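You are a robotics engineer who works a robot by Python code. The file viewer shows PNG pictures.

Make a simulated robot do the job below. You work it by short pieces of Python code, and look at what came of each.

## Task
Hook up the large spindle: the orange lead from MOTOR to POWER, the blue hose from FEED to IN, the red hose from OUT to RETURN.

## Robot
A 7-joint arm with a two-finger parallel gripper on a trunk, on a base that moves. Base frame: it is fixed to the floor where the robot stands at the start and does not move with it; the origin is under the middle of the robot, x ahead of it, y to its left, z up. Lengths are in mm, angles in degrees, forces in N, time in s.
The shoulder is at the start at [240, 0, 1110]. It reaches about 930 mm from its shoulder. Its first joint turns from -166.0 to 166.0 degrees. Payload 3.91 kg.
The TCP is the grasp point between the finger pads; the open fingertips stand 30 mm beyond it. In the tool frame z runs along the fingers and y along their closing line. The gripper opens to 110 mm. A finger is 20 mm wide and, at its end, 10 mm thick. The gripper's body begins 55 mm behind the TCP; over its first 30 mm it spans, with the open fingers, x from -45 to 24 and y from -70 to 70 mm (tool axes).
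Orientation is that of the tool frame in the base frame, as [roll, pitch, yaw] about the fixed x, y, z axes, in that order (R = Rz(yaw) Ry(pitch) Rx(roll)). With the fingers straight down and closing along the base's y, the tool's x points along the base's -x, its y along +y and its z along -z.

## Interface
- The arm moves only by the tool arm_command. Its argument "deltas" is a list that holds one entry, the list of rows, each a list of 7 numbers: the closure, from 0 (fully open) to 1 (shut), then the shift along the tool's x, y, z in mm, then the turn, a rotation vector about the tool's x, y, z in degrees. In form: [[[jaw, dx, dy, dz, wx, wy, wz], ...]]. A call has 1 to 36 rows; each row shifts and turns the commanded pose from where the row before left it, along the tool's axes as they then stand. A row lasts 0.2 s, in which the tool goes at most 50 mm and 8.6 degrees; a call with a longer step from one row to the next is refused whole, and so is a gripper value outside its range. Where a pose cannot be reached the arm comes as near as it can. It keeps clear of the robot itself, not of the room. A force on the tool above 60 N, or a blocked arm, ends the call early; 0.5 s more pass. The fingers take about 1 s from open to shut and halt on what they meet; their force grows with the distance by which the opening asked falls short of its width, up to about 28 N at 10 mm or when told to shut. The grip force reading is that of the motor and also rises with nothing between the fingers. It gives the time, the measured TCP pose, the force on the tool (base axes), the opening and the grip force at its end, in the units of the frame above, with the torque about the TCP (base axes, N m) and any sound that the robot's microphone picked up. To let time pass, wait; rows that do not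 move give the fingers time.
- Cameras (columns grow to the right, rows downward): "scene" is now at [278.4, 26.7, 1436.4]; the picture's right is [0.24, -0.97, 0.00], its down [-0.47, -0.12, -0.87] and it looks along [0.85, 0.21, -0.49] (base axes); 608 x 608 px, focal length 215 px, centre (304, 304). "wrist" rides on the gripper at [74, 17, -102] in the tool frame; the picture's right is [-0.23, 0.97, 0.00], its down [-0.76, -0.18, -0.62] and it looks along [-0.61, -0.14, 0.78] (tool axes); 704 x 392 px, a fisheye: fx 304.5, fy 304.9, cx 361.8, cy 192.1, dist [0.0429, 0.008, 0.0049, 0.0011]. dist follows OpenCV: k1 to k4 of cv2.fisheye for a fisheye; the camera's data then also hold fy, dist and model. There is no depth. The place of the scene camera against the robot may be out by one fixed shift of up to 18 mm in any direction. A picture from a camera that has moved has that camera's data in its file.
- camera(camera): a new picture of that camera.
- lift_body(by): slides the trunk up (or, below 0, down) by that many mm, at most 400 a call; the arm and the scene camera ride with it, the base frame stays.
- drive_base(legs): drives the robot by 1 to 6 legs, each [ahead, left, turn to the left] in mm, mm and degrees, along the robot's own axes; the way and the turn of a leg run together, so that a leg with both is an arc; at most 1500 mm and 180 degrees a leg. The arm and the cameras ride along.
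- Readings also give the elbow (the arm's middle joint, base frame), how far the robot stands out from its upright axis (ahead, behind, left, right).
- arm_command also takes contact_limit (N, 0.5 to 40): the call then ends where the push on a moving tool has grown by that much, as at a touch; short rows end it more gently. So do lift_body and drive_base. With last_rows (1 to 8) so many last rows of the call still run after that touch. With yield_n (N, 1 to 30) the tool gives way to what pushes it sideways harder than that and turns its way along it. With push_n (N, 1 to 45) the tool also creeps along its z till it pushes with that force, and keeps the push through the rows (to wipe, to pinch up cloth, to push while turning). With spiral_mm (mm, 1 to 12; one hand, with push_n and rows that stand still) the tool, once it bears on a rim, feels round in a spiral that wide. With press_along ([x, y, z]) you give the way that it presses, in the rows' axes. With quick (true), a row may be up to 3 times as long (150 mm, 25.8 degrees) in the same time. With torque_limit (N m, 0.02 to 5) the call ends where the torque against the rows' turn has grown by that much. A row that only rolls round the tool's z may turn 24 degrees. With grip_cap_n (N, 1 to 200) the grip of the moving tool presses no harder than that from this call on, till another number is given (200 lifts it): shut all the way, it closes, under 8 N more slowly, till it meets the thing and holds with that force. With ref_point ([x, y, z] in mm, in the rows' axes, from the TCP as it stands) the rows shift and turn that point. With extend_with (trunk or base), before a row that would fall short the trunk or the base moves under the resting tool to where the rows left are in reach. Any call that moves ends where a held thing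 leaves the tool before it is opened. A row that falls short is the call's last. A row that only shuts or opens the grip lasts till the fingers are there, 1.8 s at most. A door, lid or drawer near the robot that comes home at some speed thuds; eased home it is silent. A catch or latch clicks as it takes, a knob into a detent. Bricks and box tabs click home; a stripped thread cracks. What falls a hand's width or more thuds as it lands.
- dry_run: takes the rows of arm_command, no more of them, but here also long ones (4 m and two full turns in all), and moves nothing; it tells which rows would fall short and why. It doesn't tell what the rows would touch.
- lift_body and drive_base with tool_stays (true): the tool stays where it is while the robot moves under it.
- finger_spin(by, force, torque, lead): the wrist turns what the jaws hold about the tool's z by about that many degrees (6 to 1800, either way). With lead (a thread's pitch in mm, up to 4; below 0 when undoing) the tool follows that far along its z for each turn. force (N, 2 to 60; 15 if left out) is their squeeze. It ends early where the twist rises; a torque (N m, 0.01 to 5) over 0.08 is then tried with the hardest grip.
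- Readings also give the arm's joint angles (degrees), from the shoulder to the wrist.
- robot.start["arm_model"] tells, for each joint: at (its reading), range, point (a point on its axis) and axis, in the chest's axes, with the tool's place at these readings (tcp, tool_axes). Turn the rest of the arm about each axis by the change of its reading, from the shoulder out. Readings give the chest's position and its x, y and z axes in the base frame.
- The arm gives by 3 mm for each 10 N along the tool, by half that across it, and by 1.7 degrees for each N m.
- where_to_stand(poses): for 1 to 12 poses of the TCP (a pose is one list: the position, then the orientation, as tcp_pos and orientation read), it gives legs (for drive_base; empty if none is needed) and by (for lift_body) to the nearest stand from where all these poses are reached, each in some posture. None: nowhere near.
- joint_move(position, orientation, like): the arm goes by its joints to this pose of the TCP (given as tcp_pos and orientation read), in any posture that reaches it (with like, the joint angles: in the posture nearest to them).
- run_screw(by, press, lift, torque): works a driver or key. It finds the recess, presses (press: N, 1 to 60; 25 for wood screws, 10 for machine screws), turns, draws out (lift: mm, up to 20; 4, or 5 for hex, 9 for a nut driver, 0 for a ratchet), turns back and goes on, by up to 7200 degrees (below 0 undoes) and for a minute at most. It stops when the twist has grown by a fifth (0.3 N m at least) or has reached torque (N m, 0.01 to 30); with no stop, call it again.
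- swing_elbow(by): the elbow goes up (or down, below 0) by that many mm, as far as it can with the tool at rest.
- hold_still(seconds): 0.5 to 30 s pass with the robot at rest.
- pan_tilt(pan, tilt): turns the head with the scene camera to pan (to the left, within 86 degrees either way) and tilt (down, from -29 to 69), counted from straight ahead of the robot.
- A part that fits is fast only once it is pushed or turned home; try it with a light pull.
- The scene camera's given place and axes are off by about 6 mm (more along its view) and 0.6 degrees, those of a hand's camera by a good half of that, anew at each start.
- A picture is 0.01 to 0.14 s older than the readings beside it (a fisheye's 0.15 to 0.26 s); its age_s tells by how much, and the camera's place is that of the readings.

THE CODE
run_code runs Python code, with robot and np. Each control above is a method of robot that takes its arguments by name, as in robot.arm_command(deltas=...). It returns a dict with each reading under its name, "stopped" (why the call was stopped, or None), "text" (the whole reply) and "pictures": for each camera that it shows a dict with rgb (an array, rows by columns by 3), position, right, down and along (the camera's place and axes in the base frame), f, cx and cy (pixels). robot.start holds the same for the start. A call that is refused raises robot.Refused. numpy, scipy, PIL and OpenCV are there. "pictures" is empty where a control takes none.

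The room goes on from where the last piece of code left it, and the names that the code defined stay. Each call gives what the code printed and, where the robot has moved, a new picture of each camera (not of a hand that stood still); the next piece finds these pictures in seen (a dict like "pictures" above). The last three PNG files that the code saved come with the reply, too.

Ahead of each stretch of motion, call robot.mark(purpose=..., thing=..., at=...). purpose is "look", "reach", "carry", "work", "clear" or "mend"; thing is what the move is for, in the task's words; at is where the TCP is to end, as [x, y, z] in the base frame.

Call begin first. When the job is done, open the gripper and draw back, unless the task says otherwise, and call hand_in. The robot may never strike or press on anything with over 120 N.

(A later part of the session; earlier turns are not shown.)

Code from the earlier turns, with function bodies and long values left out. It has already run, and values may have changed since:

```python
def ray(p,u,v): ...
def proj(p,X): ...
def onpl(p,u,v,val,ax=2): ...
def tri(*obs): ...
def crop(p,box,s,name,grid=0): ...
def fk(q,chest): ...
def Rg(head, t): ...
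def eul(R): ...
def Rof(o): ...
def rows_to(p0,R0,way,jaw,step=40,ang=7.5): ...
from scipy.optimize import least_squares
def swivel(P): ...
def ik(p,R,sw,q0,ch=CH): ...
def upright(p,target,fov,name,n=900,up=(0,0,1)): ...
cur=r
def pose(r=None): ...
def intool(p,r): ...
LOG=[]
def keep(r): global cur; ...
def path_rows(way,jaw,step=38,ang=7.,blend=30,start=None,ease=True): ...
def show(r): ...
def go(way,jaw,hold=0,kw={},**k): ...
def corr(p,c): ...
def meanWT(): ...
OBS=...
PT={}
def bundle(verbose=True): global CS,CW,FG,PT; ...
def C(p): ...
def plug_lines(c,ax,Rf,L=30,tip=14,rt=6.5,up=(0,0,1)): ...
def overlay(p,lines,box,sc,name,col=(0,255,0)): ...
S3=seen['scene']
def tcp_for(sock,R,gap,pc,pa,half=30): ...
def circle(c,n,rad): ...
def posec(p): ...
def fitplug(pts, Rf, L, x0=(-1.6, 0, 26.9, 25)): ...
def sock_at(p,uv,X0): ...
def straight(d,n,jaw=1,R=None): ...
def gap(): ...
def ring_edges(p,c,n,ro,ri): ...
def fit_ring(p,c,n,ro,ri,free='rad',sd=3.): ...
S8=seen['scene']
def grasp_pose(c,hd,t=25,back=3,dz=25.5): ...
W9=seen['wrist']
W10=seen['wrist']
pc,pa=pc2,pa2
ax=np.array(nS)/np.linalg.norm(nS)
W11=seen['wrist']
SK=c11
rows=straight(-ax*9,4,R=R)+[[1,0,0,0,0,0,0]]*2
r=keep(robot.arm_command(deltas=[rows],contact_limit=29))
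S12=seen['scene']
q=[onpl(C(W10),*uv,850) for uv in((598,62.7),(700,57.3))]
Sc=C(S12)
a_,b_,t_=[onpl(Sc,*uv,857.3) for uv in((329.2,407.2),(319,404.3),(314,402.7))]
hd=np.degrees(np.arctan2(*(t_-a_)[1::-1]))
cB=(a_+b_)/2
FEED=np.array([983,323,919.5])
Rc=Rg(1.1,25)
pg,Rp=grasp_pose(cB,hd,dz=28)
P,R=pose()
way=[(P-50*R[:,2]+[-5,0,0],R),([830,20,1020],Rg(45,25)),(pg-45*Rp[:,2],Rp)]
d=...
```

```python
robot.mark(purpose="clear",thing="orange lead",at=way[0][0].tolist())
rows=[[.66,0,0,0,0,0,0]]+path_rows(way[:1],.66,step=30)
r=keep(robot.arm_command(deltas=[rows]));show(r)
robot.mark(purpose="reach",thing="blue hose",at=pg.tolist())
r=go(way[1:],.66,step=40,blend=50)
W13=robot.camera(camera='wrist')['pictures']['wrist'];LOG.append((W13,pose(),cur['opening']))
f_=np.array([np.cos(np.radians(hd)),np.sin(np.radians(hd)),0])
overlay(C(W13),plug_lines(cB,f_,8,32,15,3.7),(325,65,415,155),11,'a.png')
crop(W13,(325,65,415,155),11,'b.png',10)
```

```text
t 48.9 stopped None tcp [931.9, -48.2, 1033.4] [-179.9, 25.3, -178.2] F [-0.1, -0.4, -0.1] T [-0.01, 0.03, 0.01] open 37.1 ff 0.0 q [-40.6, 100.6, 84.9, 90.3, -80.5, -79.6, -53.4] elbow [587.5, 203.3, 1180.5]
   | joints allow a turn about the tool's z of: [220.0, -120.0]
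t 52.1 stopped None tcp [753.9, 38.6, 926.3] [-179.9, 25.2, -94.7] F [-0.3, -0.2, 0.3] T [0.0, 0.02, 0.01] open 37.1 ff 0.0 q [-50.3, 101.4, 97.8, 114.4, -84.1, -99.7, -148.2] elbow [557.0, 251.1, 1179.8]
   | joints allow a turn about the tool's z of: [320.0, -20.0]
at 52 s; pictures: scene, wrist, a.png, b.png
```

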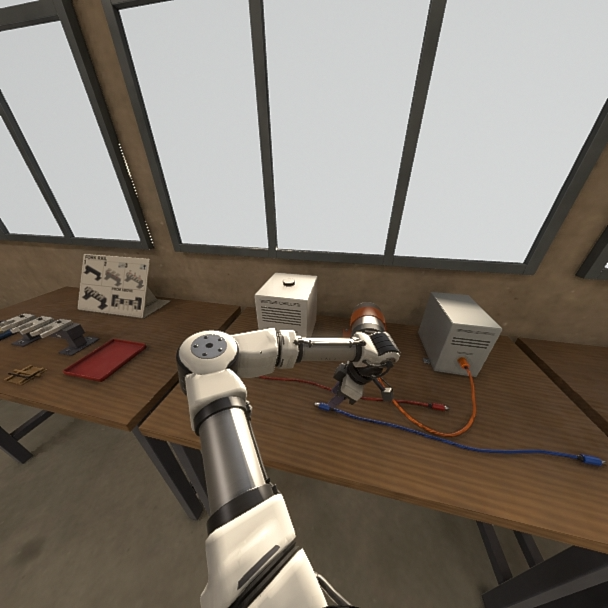

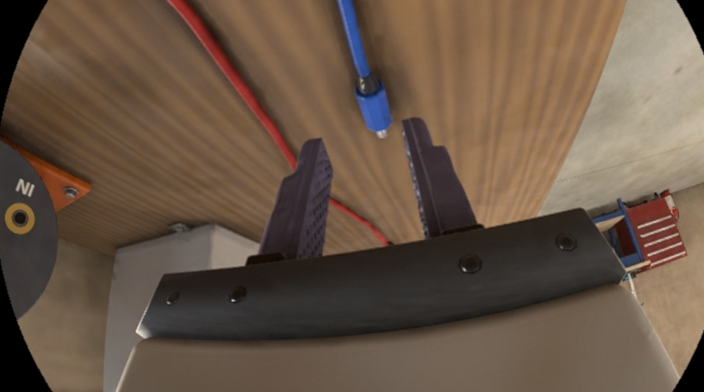

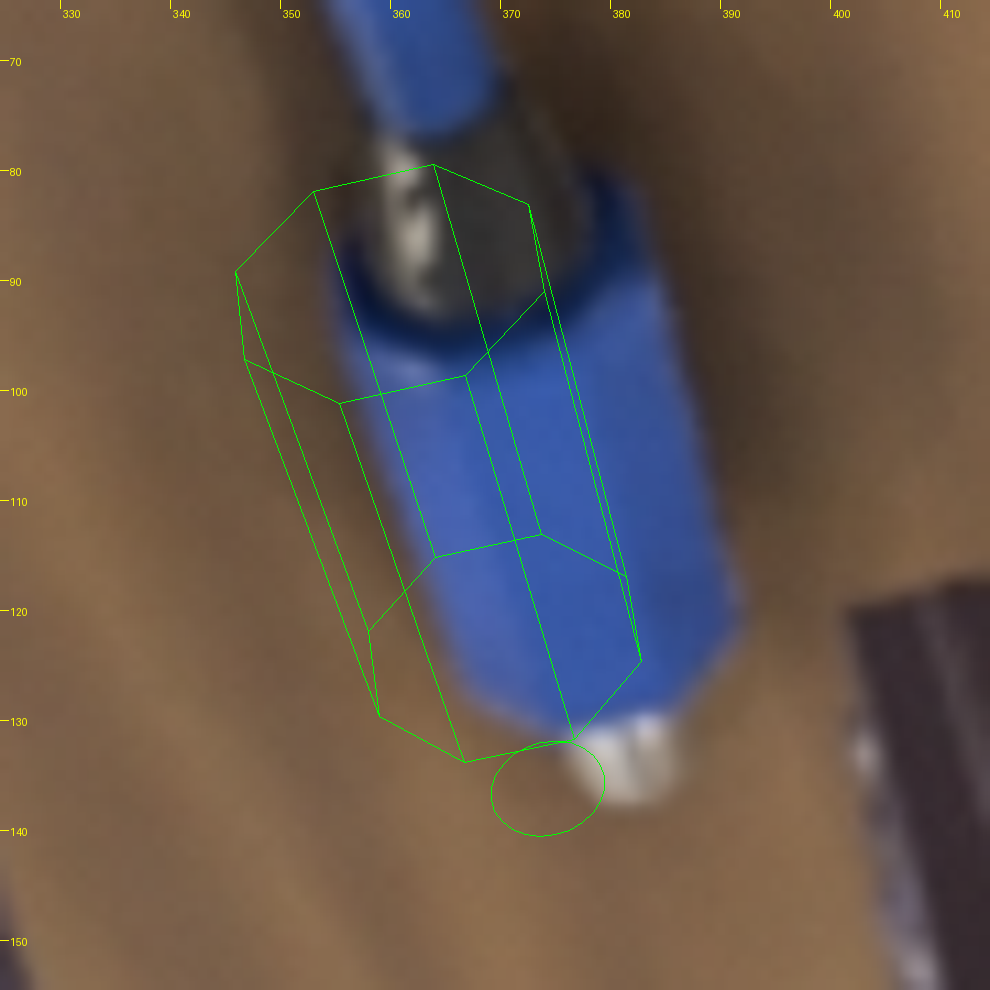

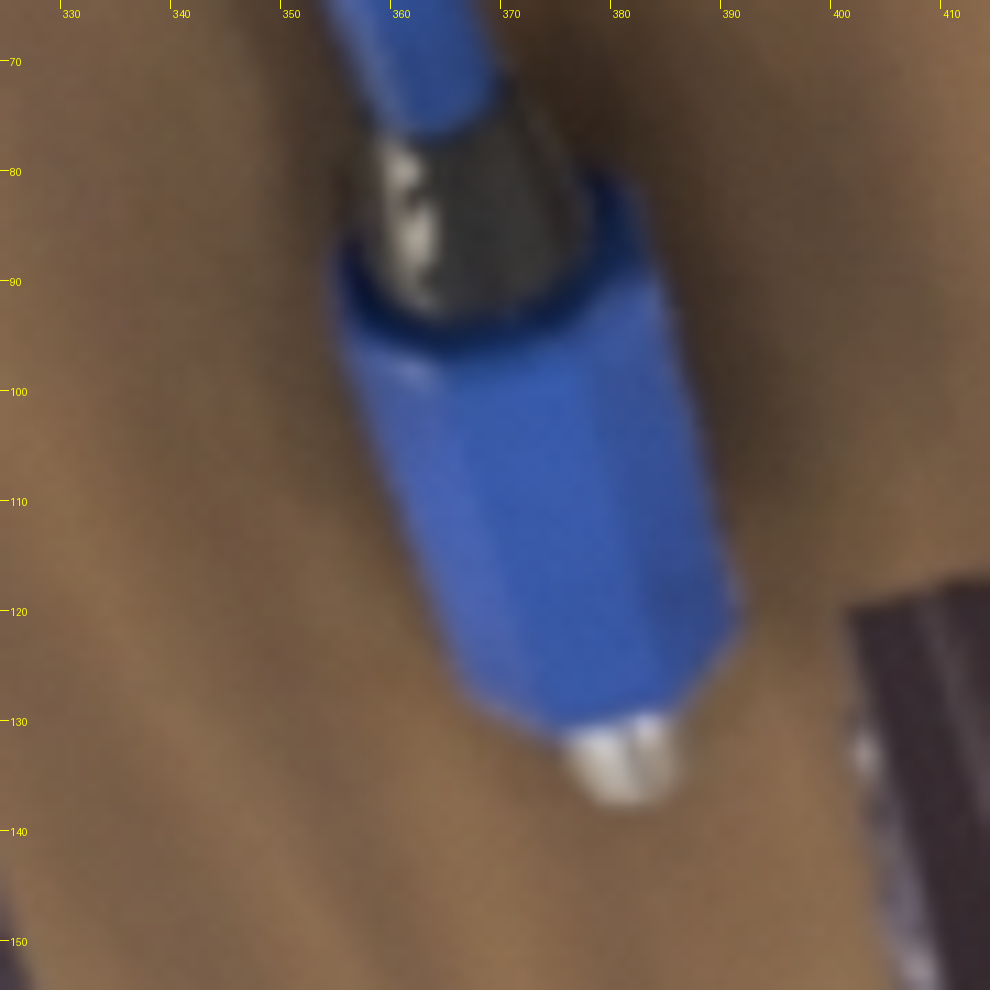

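```python
def fit_table_plug(p,pts,c0,hd0,Rf=8,L=32,z=857.7):
    pc_=C(p)
    def f(x):
        h=np.radians(x[2]);a=np.array([np.cos(h),np.sin(h),0]);l=np.cross([0,0,1],a);res=[]
        for e,an,u,v in pts:
            an=np.radians(an);X=np.array([x[0],x[1],z])+a*e*x[4]/2+x[3]/np.cos(np.pi/8)*(np.cos(an)*l+np.sin(an)*np.array([0,0,1]));res+=list(proj(pc_,X)-[u,v])
        return np.r_[res,(x[3]-Rf)*2,(x[4]-L)*.5]
    o=least_squares(f,[c0[0],c0[1],hd0,Rf,L]);print(o.x,o.fun);return np.array([o.x[0],o.x[1],z]),o.x[2]
cB,hd=fit_table_plug(W13,[(-1,112.5,365,97.5),(-1,67.5,376.5,95),(-1,202.5,354.5,86.5),(-1,157.5,355.7,94),(-1,-22.5,382,80.5),(-1,22.5,384,89),(1,112.5,375,131.5),(1,67.5,385,129.3),(1,157.5,366.7,127.5),(1,22.5,392,122)],cB,hd)
OBS['IN'].append((W13,19.8,218.3,1))
pg,Rp=grasp_pose(cB,hd,dz=27.7);print(pg)
robot.mark(purpose="reach",thing="blue hose",at=pg.tolist())
P,R=posec(W13)
r=go([(pg,Rp)],.66,step=22,start=(P,R))
assert r['stopped'] is None and abs(r['wrist_force'][2])<6
r=keep(robot.arm_command(deltas=[[[1,0,0,0,0,0,0]]]));show(r)
W14=robot.camera(camera='wrist')['pictures']['wrist'];LOG.append((W14,pose(),cur['opening']))
crop(W14,(325,100,405,200),11,'b.png',10)
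```

```text
[750.4  72.   85.1   8.1  31.9] [-0.2  0.8  0.1  0.7  0.3 -0.4  0.2  0.2  0.1 -0.4 -0.3 -0.9 -0.  -0.
  0.2  0.1  0.3 -0.2 -0.7  0.2  0.1 -0.1]
[749.1  57.3 882.8]
t 53.6 stopped None tcp [748.3, 53.7, 882.8] [180.0, 25.2, -94.8] F [0.8, 0.6, 0.3] T [-0.03, 0.0, 0.01] open 37.1 ff 0.0 q [-51.9, 97.9, 102.1, 115.5, -78.9, -97.3, -148.6] elbow [548.8, 262.6, 1156.5]
   | joints allow a turn about the tool's z of: [320.0, -30.0]
t 54.5 stopped None tcp [748.3, 53.7, 882.7] [180.0, 25.2, -94.8] F [0.3, -0.2, 0.0] T [-0.02, 0.02, 0.02] open 15.8 ff 27.7 q [-51.9, 97.9, 102.1, 115.6, -78.9, -97.3, -148.6] elbow [548.8, 262.6, 1156.5]
   | mean force: [-0.08, 0.09, -0.33]
   | joints allow a turn about the tool's z of: [320.0, -30.0]
at 55 s; pictures: scene, wrist, b.png
```

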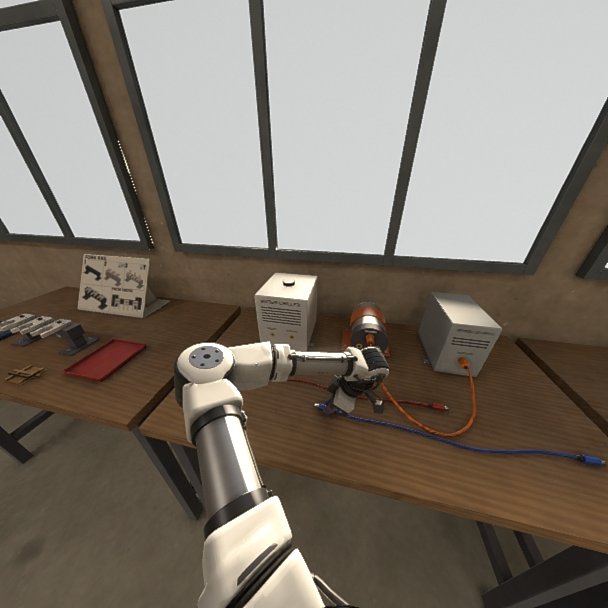

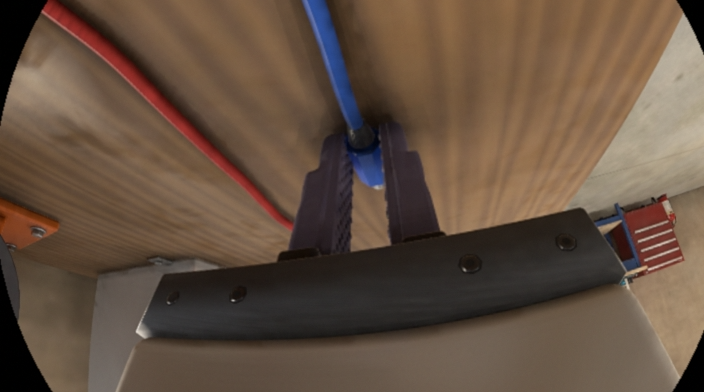

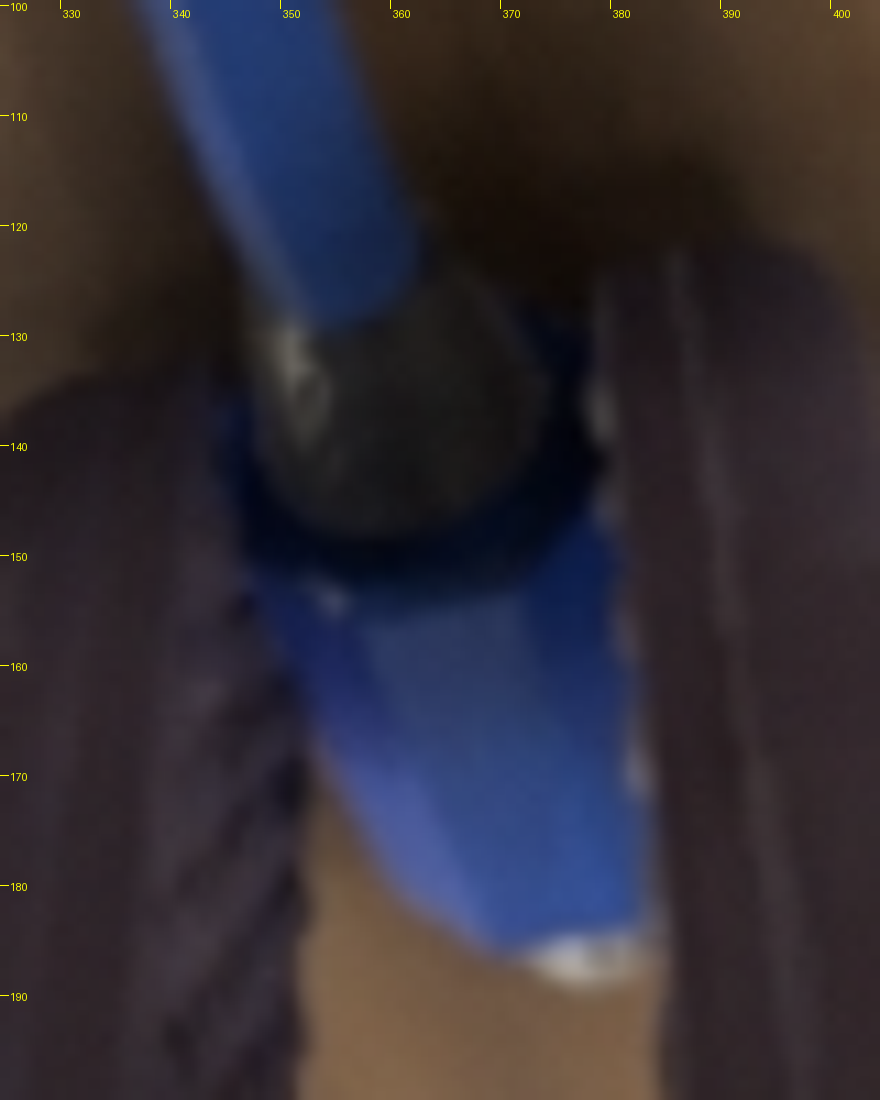

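```python
pc,pa=fitplug([(-1,112.5,356,155.5),(-1,67.5,371,152.3),(-1,202.5,344.5,137),(-1,157.5,346,149),(1,112.5,370,186),(1,67.5,382.5,183.5),(1,157.5,360.5,180)],8.1,32,x0=(-5.5,0,29.5,25.2))
HALF=31
pm=tcp_for(FEED,Rc,45,pc,pa,HALF)+[0,6,0];P,R=pose()
way=[(P+[0,25,45],Rg(86,25)),([735,260,975],Rg(86,25)),([755,470,1010],Rg(62,25)),([850,375,975],Rg(15,25)),(pm,Rc)]
print(robot.dry_run(deltas=[path_rows(way,1,step=38,ang=7,blend=45)])['text'])
robot.mark(purpose="carry",thing="blue hose",at=tcp_for(FEED,Rc,-14,pc,pa,HALF).tolist())
d=robot.dry_run(deltas=[path_rows(way,1,step=38,ang=7,blend=45)])
if 'every row' in d['text']:
    r=go(way,1,step=38,ang=7,blend=45)
```

```text
plug [-6.7  0.6 29.6 25.7] res [ 0.6  0.4  0.6 -0.1  0.2  0.1 -0.3 -0.  -0.9 -0.3  0.2  0.  -0.2  0.3
  0.2 -0.1 -0.8  0.1]
every row is in reach
t 59.5 stopped None tcp [888.1, 325.5, 943.0] [-179.8, 25.0, -178.9] F [-0.2, 0.6, 0.3] T [-0.01, -0.03, 0.01] open 15.8 ff 28.0 q [-72.9, 90.8, 89.1, 79.9, -87.1, -66.3, -8.8] elbow [438.0, 334.3, 1121.4]
   | joints allow a turn about the tool's z of: [180.0, -160.0]
at 59 s; pictures: scene, wrist
```

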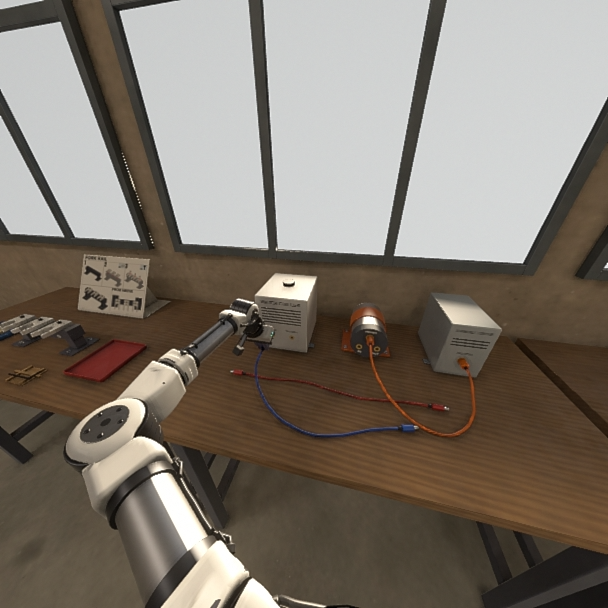

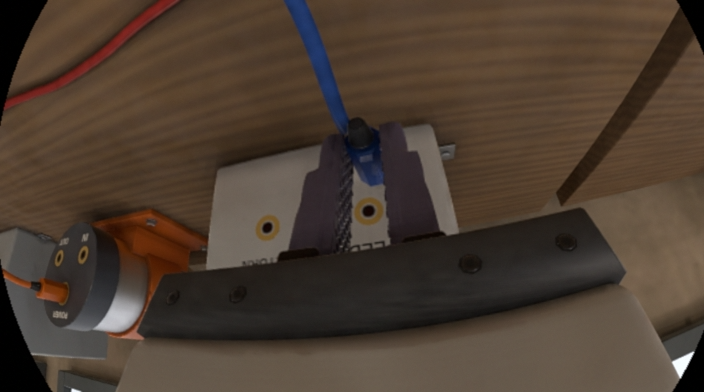

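```python
W15=seen['wrist'];S15=seen['scene'];LOG.append((W15,pose(),cur['opening']))
nC=np.array([1,.019,0]);nC/=np.linalg.norm(nC)
cF=fit_ring(W15,onpl(C(W15),369,211,983,0),nC,10.8,6.1);cF2=fit_ring(W15,cF,nC,10.77,5.95,free='depth',sd=10)
cR=fit_ring(W15,onpl(C(W15),268,227,984.5,0),nC,10.8,6.1)
P,R=posec(W15);print(P)
overlay(C(W15),plug_lines(P+R@pc,R@pa,8.1,32,15,3.7)+[circle(cF,nC,3.8),circle(cF,nC,10.8)],(325,105,405,235),9,'a.png')
crop(W15,(325,105,405,205),11,'b.png',10)
print(tri((C(W15),*proj(C(W15),cR)),(C(W9),182.5,270.3),(C(W10),671.3,109.4)))
```

```text
ring [983.  312.8 915.9] radii [10.91, 6.08] n 61 med res 0.09 uv [368.1 210.6]
ring [980.2 313.2 917.1] radii [10.77, 5.95] n 62 med res 0.1 uv [368.1 210.6]
ring [984.5 229.8 915.5] radii [10.92, 6.1] n 60 med res 0.08 uv [267.  227.3]
[887.5 325.9 943.9]
(array([975.6, 235.8, 921.2]), [1.9, 2.7, 3.4])
at 59 s; pictures: a.png, b.png
```

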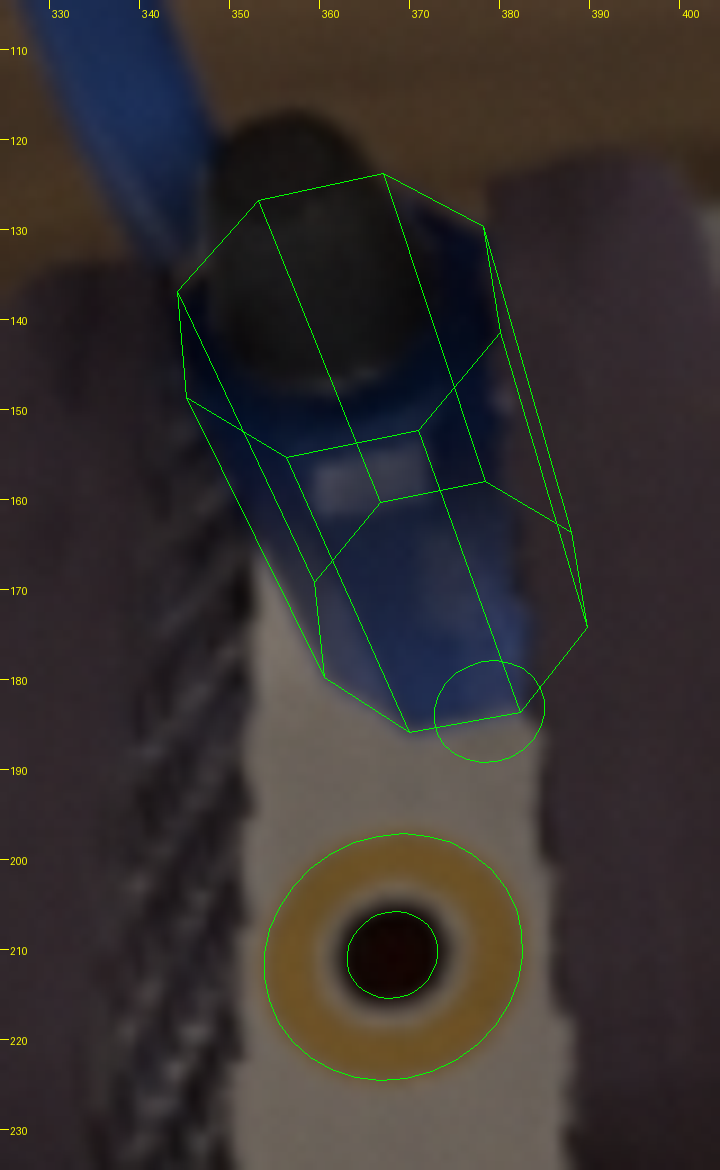

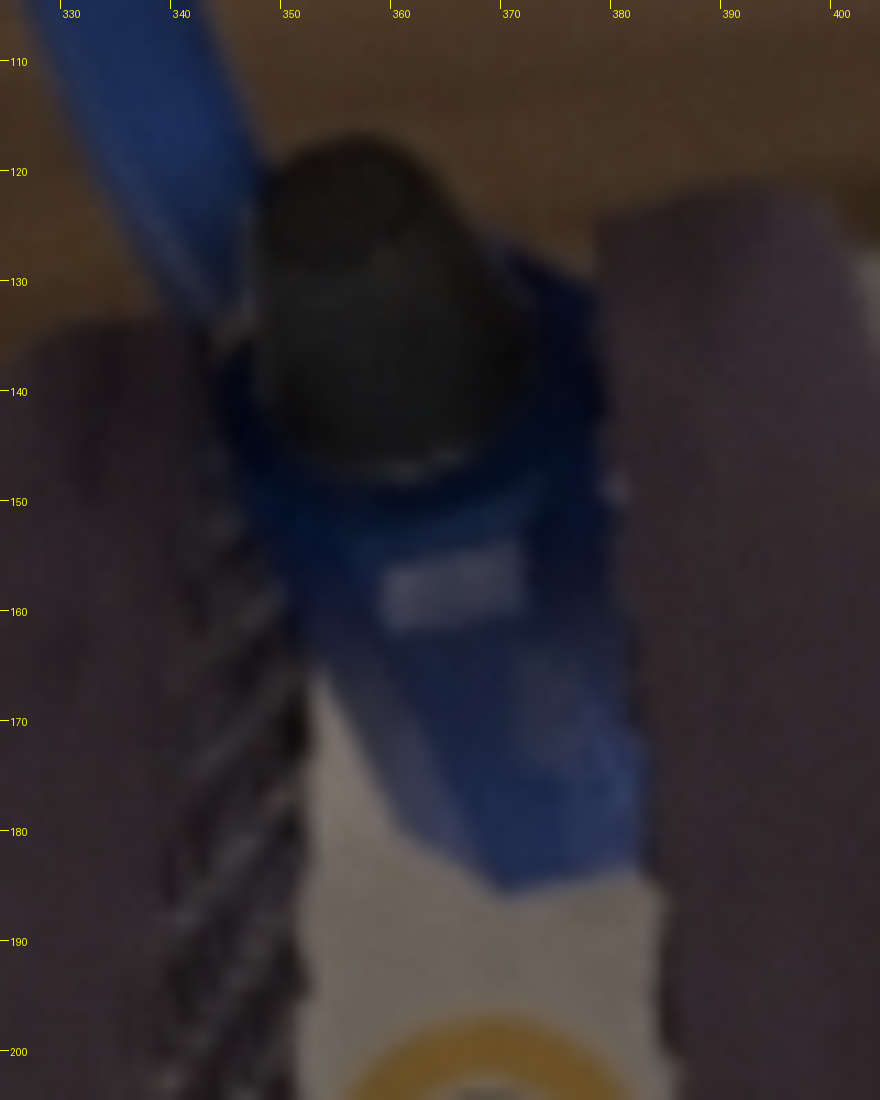

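```python
W15b=robot.camera(camera='wrist')['pictures']['wrist']
crop(W15b,(200,100,470,260),5,'b.png',10)
crop(W15b,(0,200,220,360),6,'a.png',10)
print(W15b['position']-W15['position'])
print([onpl(C(W15),*uv,849.5) for uv in((222,167.5),(310,148),(410,127.5),(430,124))])
print('IN seen from here',proj(C(W15),PT['IN']),proj(C(W15),PT['OUT']))
```

```text
[0. 0. 0.]
[array([981.2, 179.5, 849.5]), array([982.8, 268.8, 849.5]), array([982.1, 355.7, 849.5]), array([982.2, 372.6, 849.5])]
IN seen from here [ 90.2 257.7] [ 66.9 260.7]
at 59 s; pictures: b.png, a.png
```

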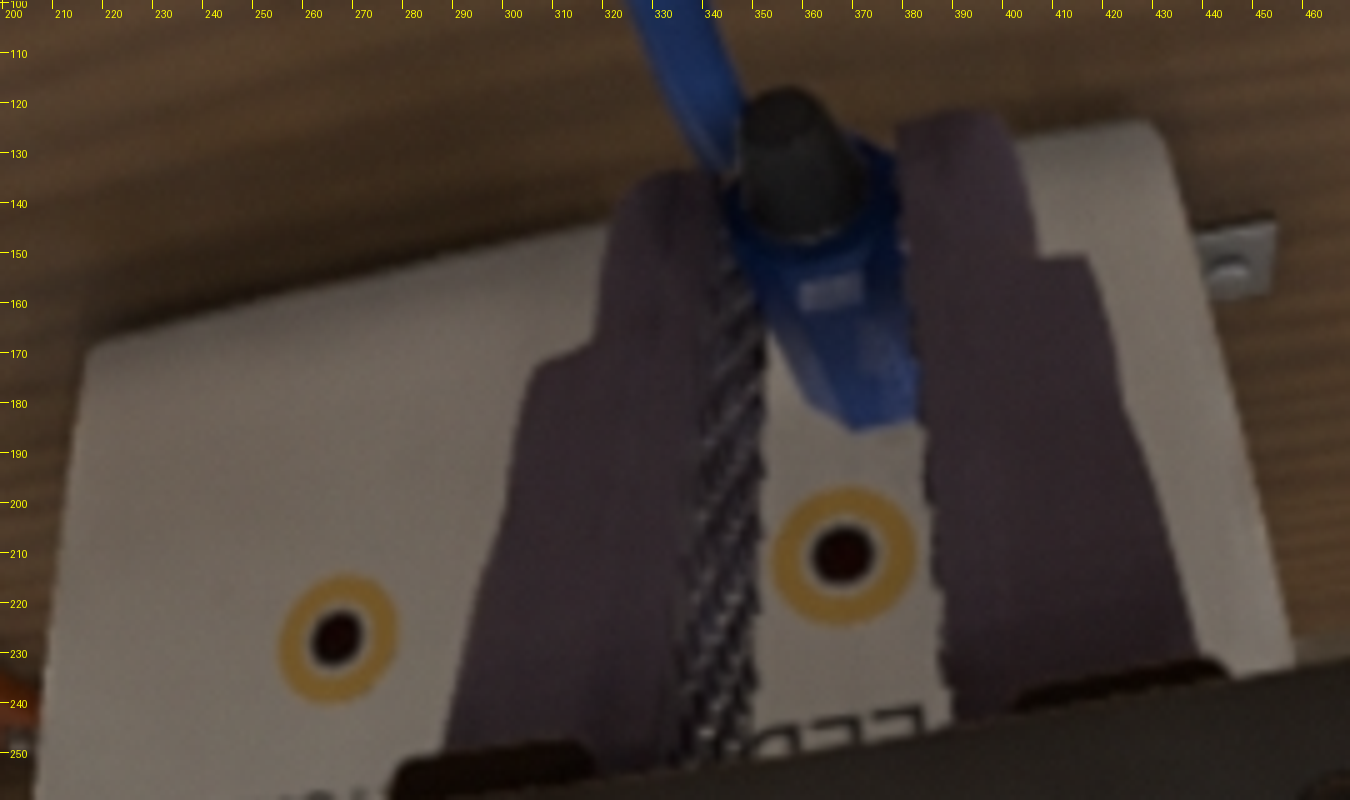

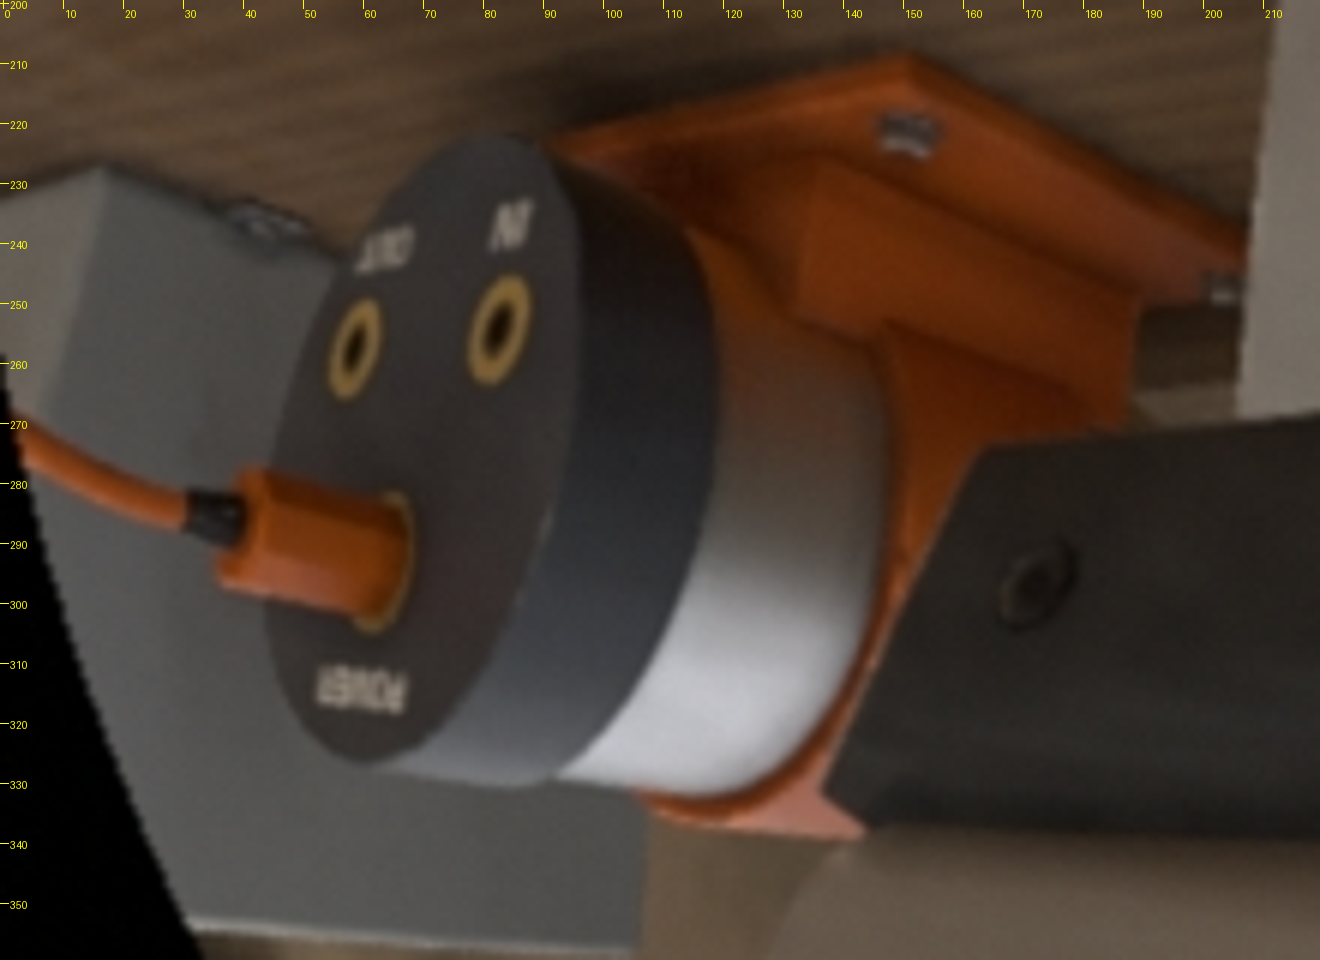

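```python
print(W15['age_s'],W15b['age_s'])
r=keep(robot.hold_still(seconds=.5));show(r)
W16=robot.camera(camera='wrist')['pictures']['wrist'];LOG.append((W16,pose(),cur['opening']))
crop(W16,(200,100,470,260),5,'b.png',10)
crop(W16,(0,200,220,360),6,'a.png',10)
print(W16['position']-W15['position'],W16['age_s'])
print('IN seen from here',proj(C(W16),PT['IN']),proj(C(W16),PT['OUT']))
```

```text
0.244 0.244
t 60.0 stopped None tcp [887.7, 325.7, 943.5] [-179.7, 25.0, -178.7] F [1.3, 0.4, -0.8] T [-0.02, -0.01, 0.03] open 15.8 ff 28.3 q [-73.0, 90.8, 89.0, 79.9, -87.1, -66.3, -8.9] elbow [438.0, 334.3, 1121.4]
   | mean force: [0.11, -0.23, -0.36]
[-0.4  0.1  0.4] 0.219
IN seen from here [ 90.3 257. ] [ 66.9 260.1]
at 60 s; pictures: scene, wrist, b.png, a.png
```

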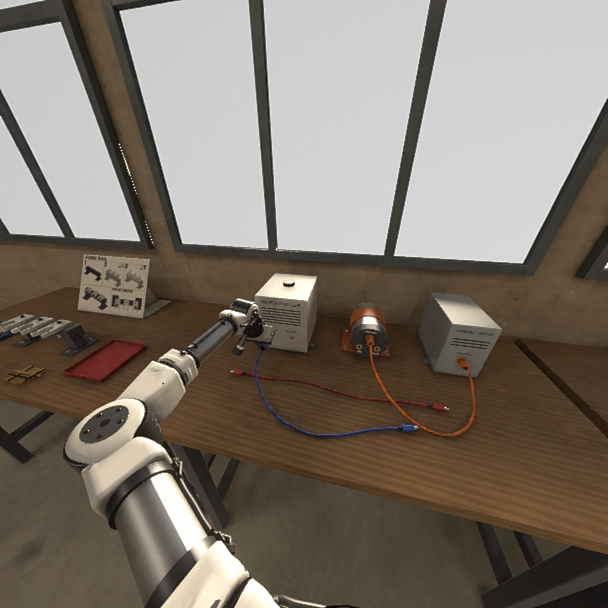

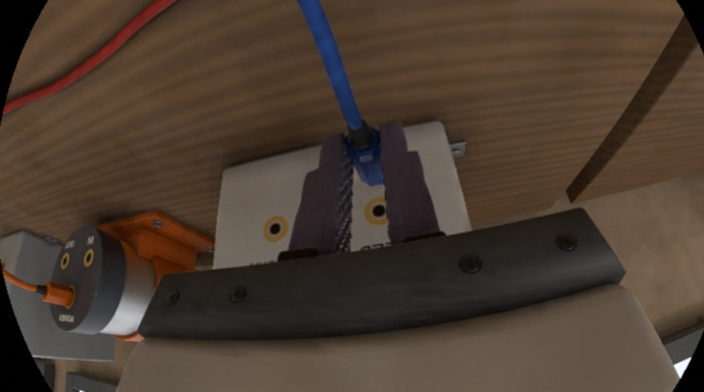

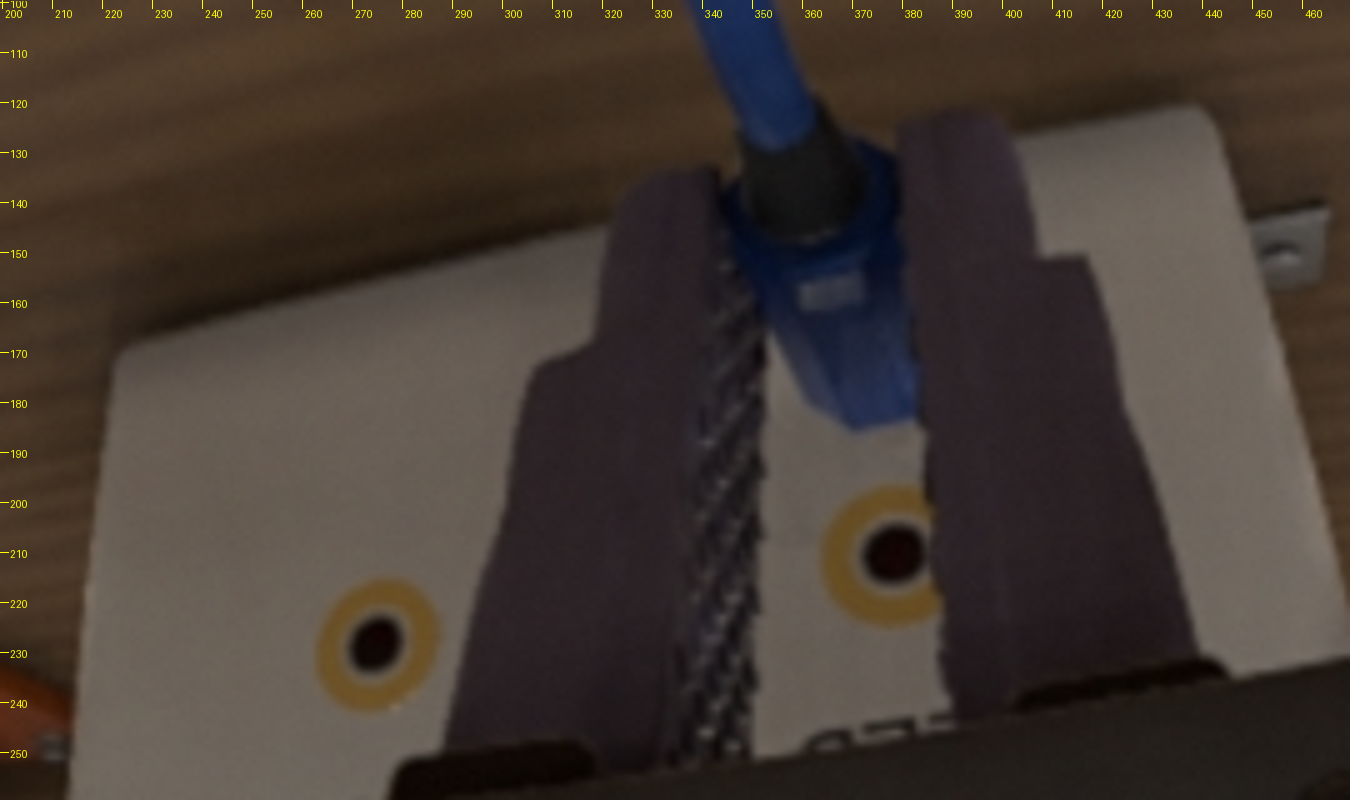

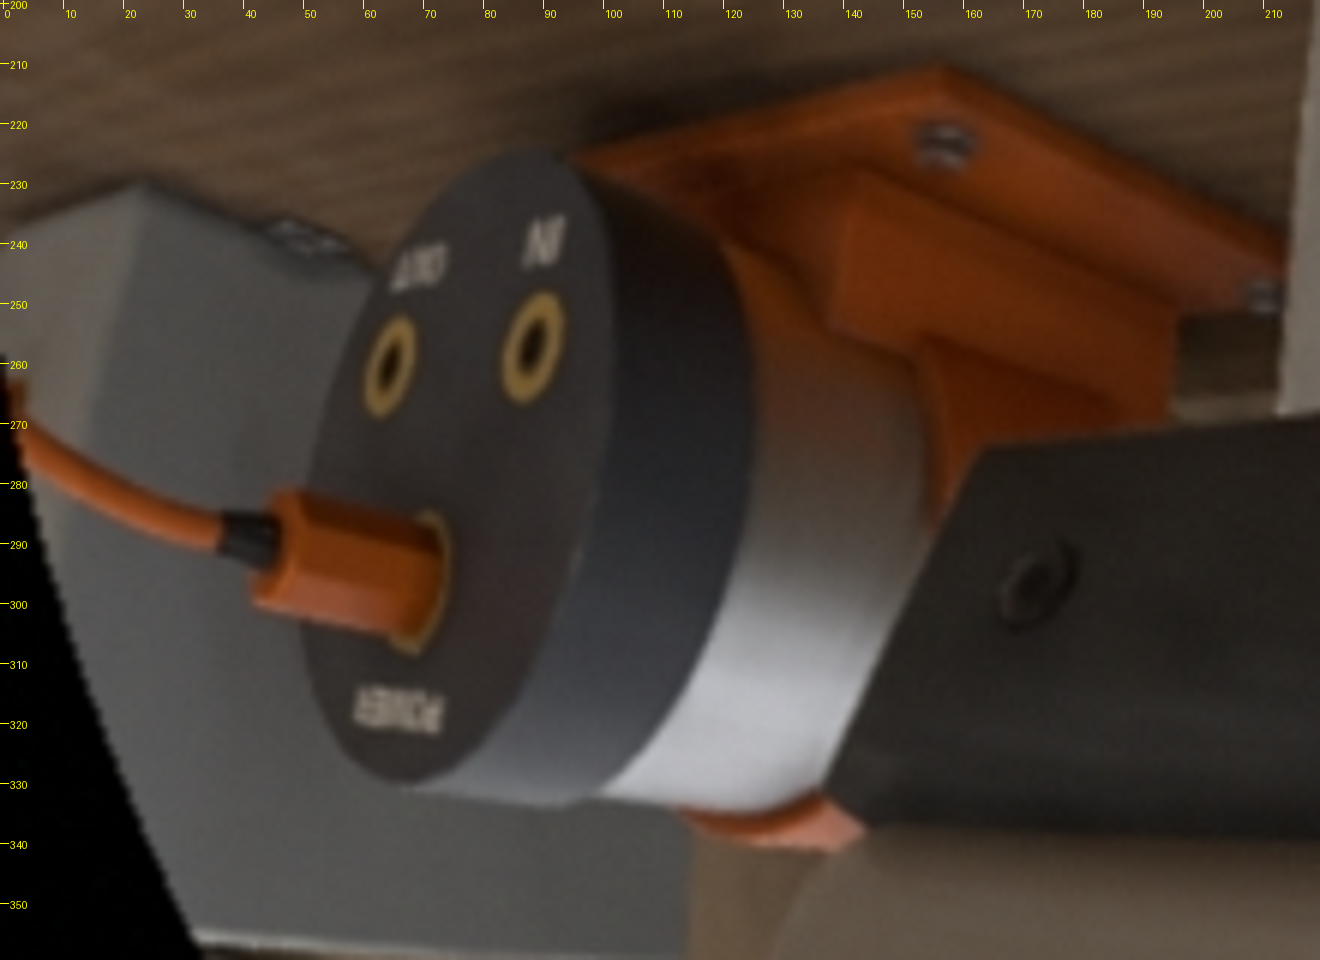

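```python
cF=fit_ring(W16,onpl(C(W16),378.5,210,980,0),nC,10.8,6.1);cF2=fit_ring(W16,cF,nC,10.77,5.95,free='depth',sd=10)
cR=fit_ring(W16,onpl(C(W16),275,228,981.5,0),nC,10.8,6.1);cR2=fit_ring(W16,cR,nC,10.77,5.95,free='depth',sd=10)
print([onpl(C(W16),*uv,849.5) for uv in((228,168),(310,147),(410,126),(437,121))])
print(tri((C(W16),*proj(C(W16),cR)),(C(W9),182.5,270.3),(C(W10),671.3,109.4)))
def gap():
    P,R=pose();print('tip to socket',SK-(P+R@(pc+pa*HALF)))
def wrist():
    w=robot.camera(camera='wrist')['pictures']['wrist'];LOG.append((w,pose(),cur['opening']));return w
SK=(cF+cF2)/2;ax=nC
P,R=posec(W16);tip=P+R@(pc+pa*HALF);d=SK-ax*6-tip;print(d,np.round(R@pa,3).tolist())
robot.mark(purpose="work",thing="blue hose into FEED",at=(P+d+ax*20).tolist())
r=go([(P+d,R)],1,hold=2,step=20,start=(P,R));gap()
W17=wrist();P,R=posec(W17);tip=P+R@(pc+pa*HALF)
c=fit_ring(W17,SK,nC,10.8,6.1);print(c-tip)
overlay(C(W17),plug_lines(P+R@pc,R@pa,8.1,32,15,3.7)+[circle(c,nC,3.8),circle(c,nC,10.8)],(345,160,405,220),16,'a.png')
crop(W17,(345,160,405,220),16,'b.png',10)
```

```text
ring [980.  321.  918.9] radii [10.88, 6.1] n 41 med res 0.05 uv [378.6 210.4]
ring [977.9 321.2 919.8] radii [10.77, 5.95] n 41 med res 0.05 uv [378.6 210.4]
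ring [981.5 238.6 919.4] radii [10.86, 6.1] n 60 med res 0.04 uv [274.8 228.5]
ring [979.7 239.5 920.1] radii [10.77, 5.95] n 60 med res 0.04 uv [274.8 228.5]
[array([985. , 184. , 849.5]), array([982. , 269.2, 849.5]), array([980.5, 356.1, 849.5]), array([980.2, 378.9, 849.5])]
(array([979.7, 240.1, 920.3]), [0.6, 2.3, 2.2])
[36.1 -6.5 -0.7] [1.0, 0.02, -0.012]
t 61.2 stopped None tcp [923.8, 321.0, 940.9] [-179.8, 24.6, -178.7] F [-3.9, -0.4, -1.5] T [0.02, 0.12, 0.02] open 15.8 ff 27.8 q [-66.3, 91.7, 89.8, 71.1, -89.0, -66.2, -6.5] elbow [475.0, 315.2, 1121.0]
   | mean force: [-3.81, -0.2, -1.02]
   | joints allow a turn about the tool's z of: [170.0, -160.0]
tip to socket [ 5.7 -1.4  3.2]
ring [978.9 321.4 917.1] radii [11.04, 6.45] n 46 med res 0.07 uv [378.3 189.4]
[ 5.5 -1.2  1. ]
at 61 s; pictures: scene, wrist, a.png, b.png
```

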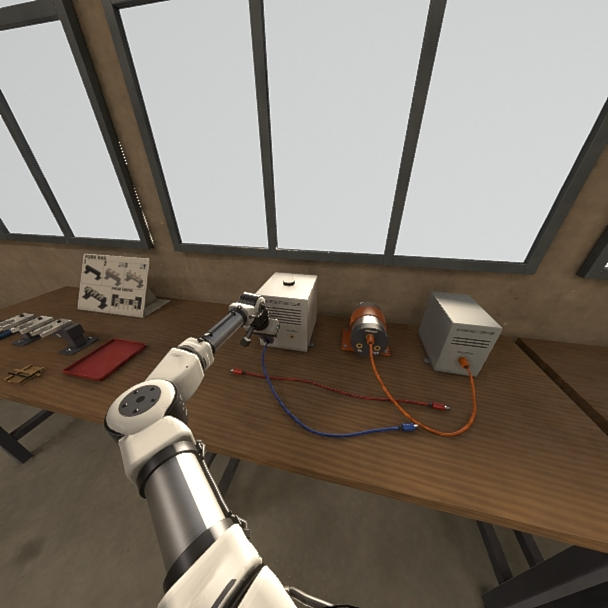

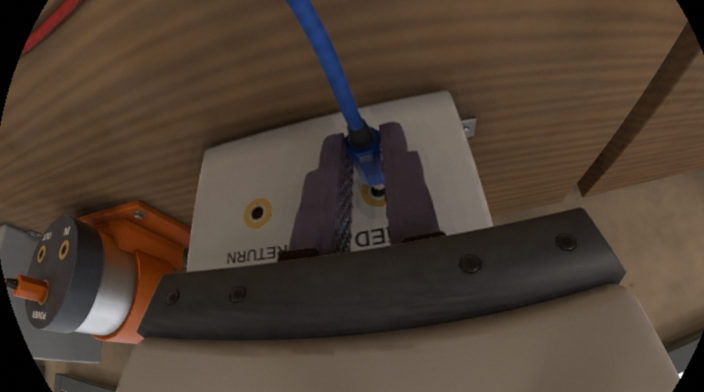

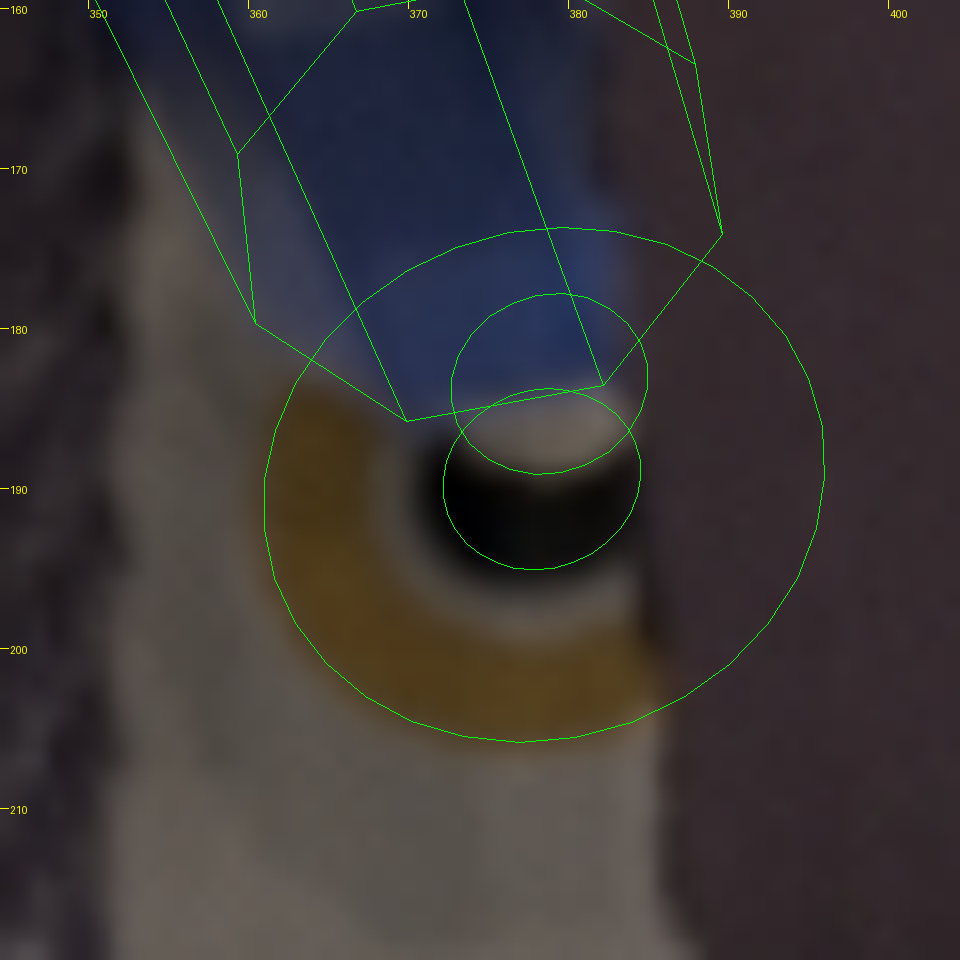

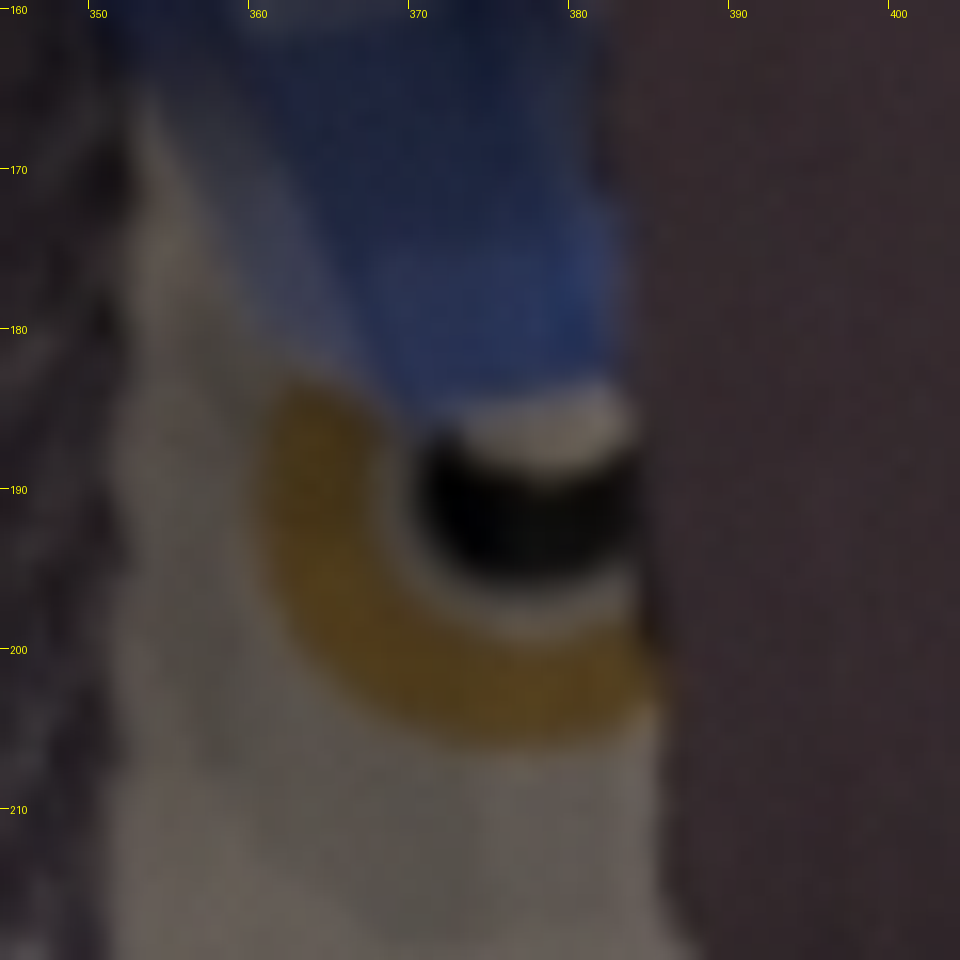

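```python
c=fit_ring(W17,c,nC,10.77,6.1,free='depth',sd=10);print(c-tip)
rows=straight([-3.5,0,0],1,R=R)+straight([0,-1.1,2.4],1,R=R)+[[1,0,0,0,0,0,0]]*2
r=keep(robot.arm_command(deltas=[rows]));show(r)
W18=wrist();P,R=posec(W18);tip=P+R@(pc+pa*HALF)
c=fit_ring(W18,c,nC,10.8,6.1);print(c-tip)
overlay(C(W18),plug_lines(P+R@pc,R@pa,8.1,32,15,3.7)+[circle(c,nC,4.3),circle(c,nC,10.8)],(345,160,405,220),16,'a.png')
print(fit_ring(W18,onpl(C(W18),258,211,977,0),nC,10.77,6.1,free='depth',sd=10))
```

```text
ring [977.8 321.3 917.8] radii [10.76, 6.11] n 47 med res 0.08 uv [378.  189.8]
[ 4.4 -1.4  1.8]
t 62.1 stopped None tcp [921.1, 319.2, 944.1] [-179.8, 25.1, -178.7] F [-0.3, 0.1, 0.0] T [-0.01, -0.04, 0.03] open 15.8 ff 28.1 q [-67.0, 91.7, 89.6, 72.5, -88.6, -66.0, -7.3] elbow [471.3, 315.6, 1122.0]
   | mean force: [-0.17, -0.03, -0.68]
   | joints allow a turn about the tool's z of: [170.0, -160.0]
ring [977.8 322.4 919.2] radii [11.05, 6.72] n 38 med res 0.06 uv [381.2 187.1]
[ 7.2  0.6 -1. ]
ring [978.9 240.2 920. ] radii [10.77, 6.1] n 70 med res 0.05 uv [260.6 210.3]
[978.9 240.2 920. ]
at 62 s; pictures: scene, wrist, a.png
```

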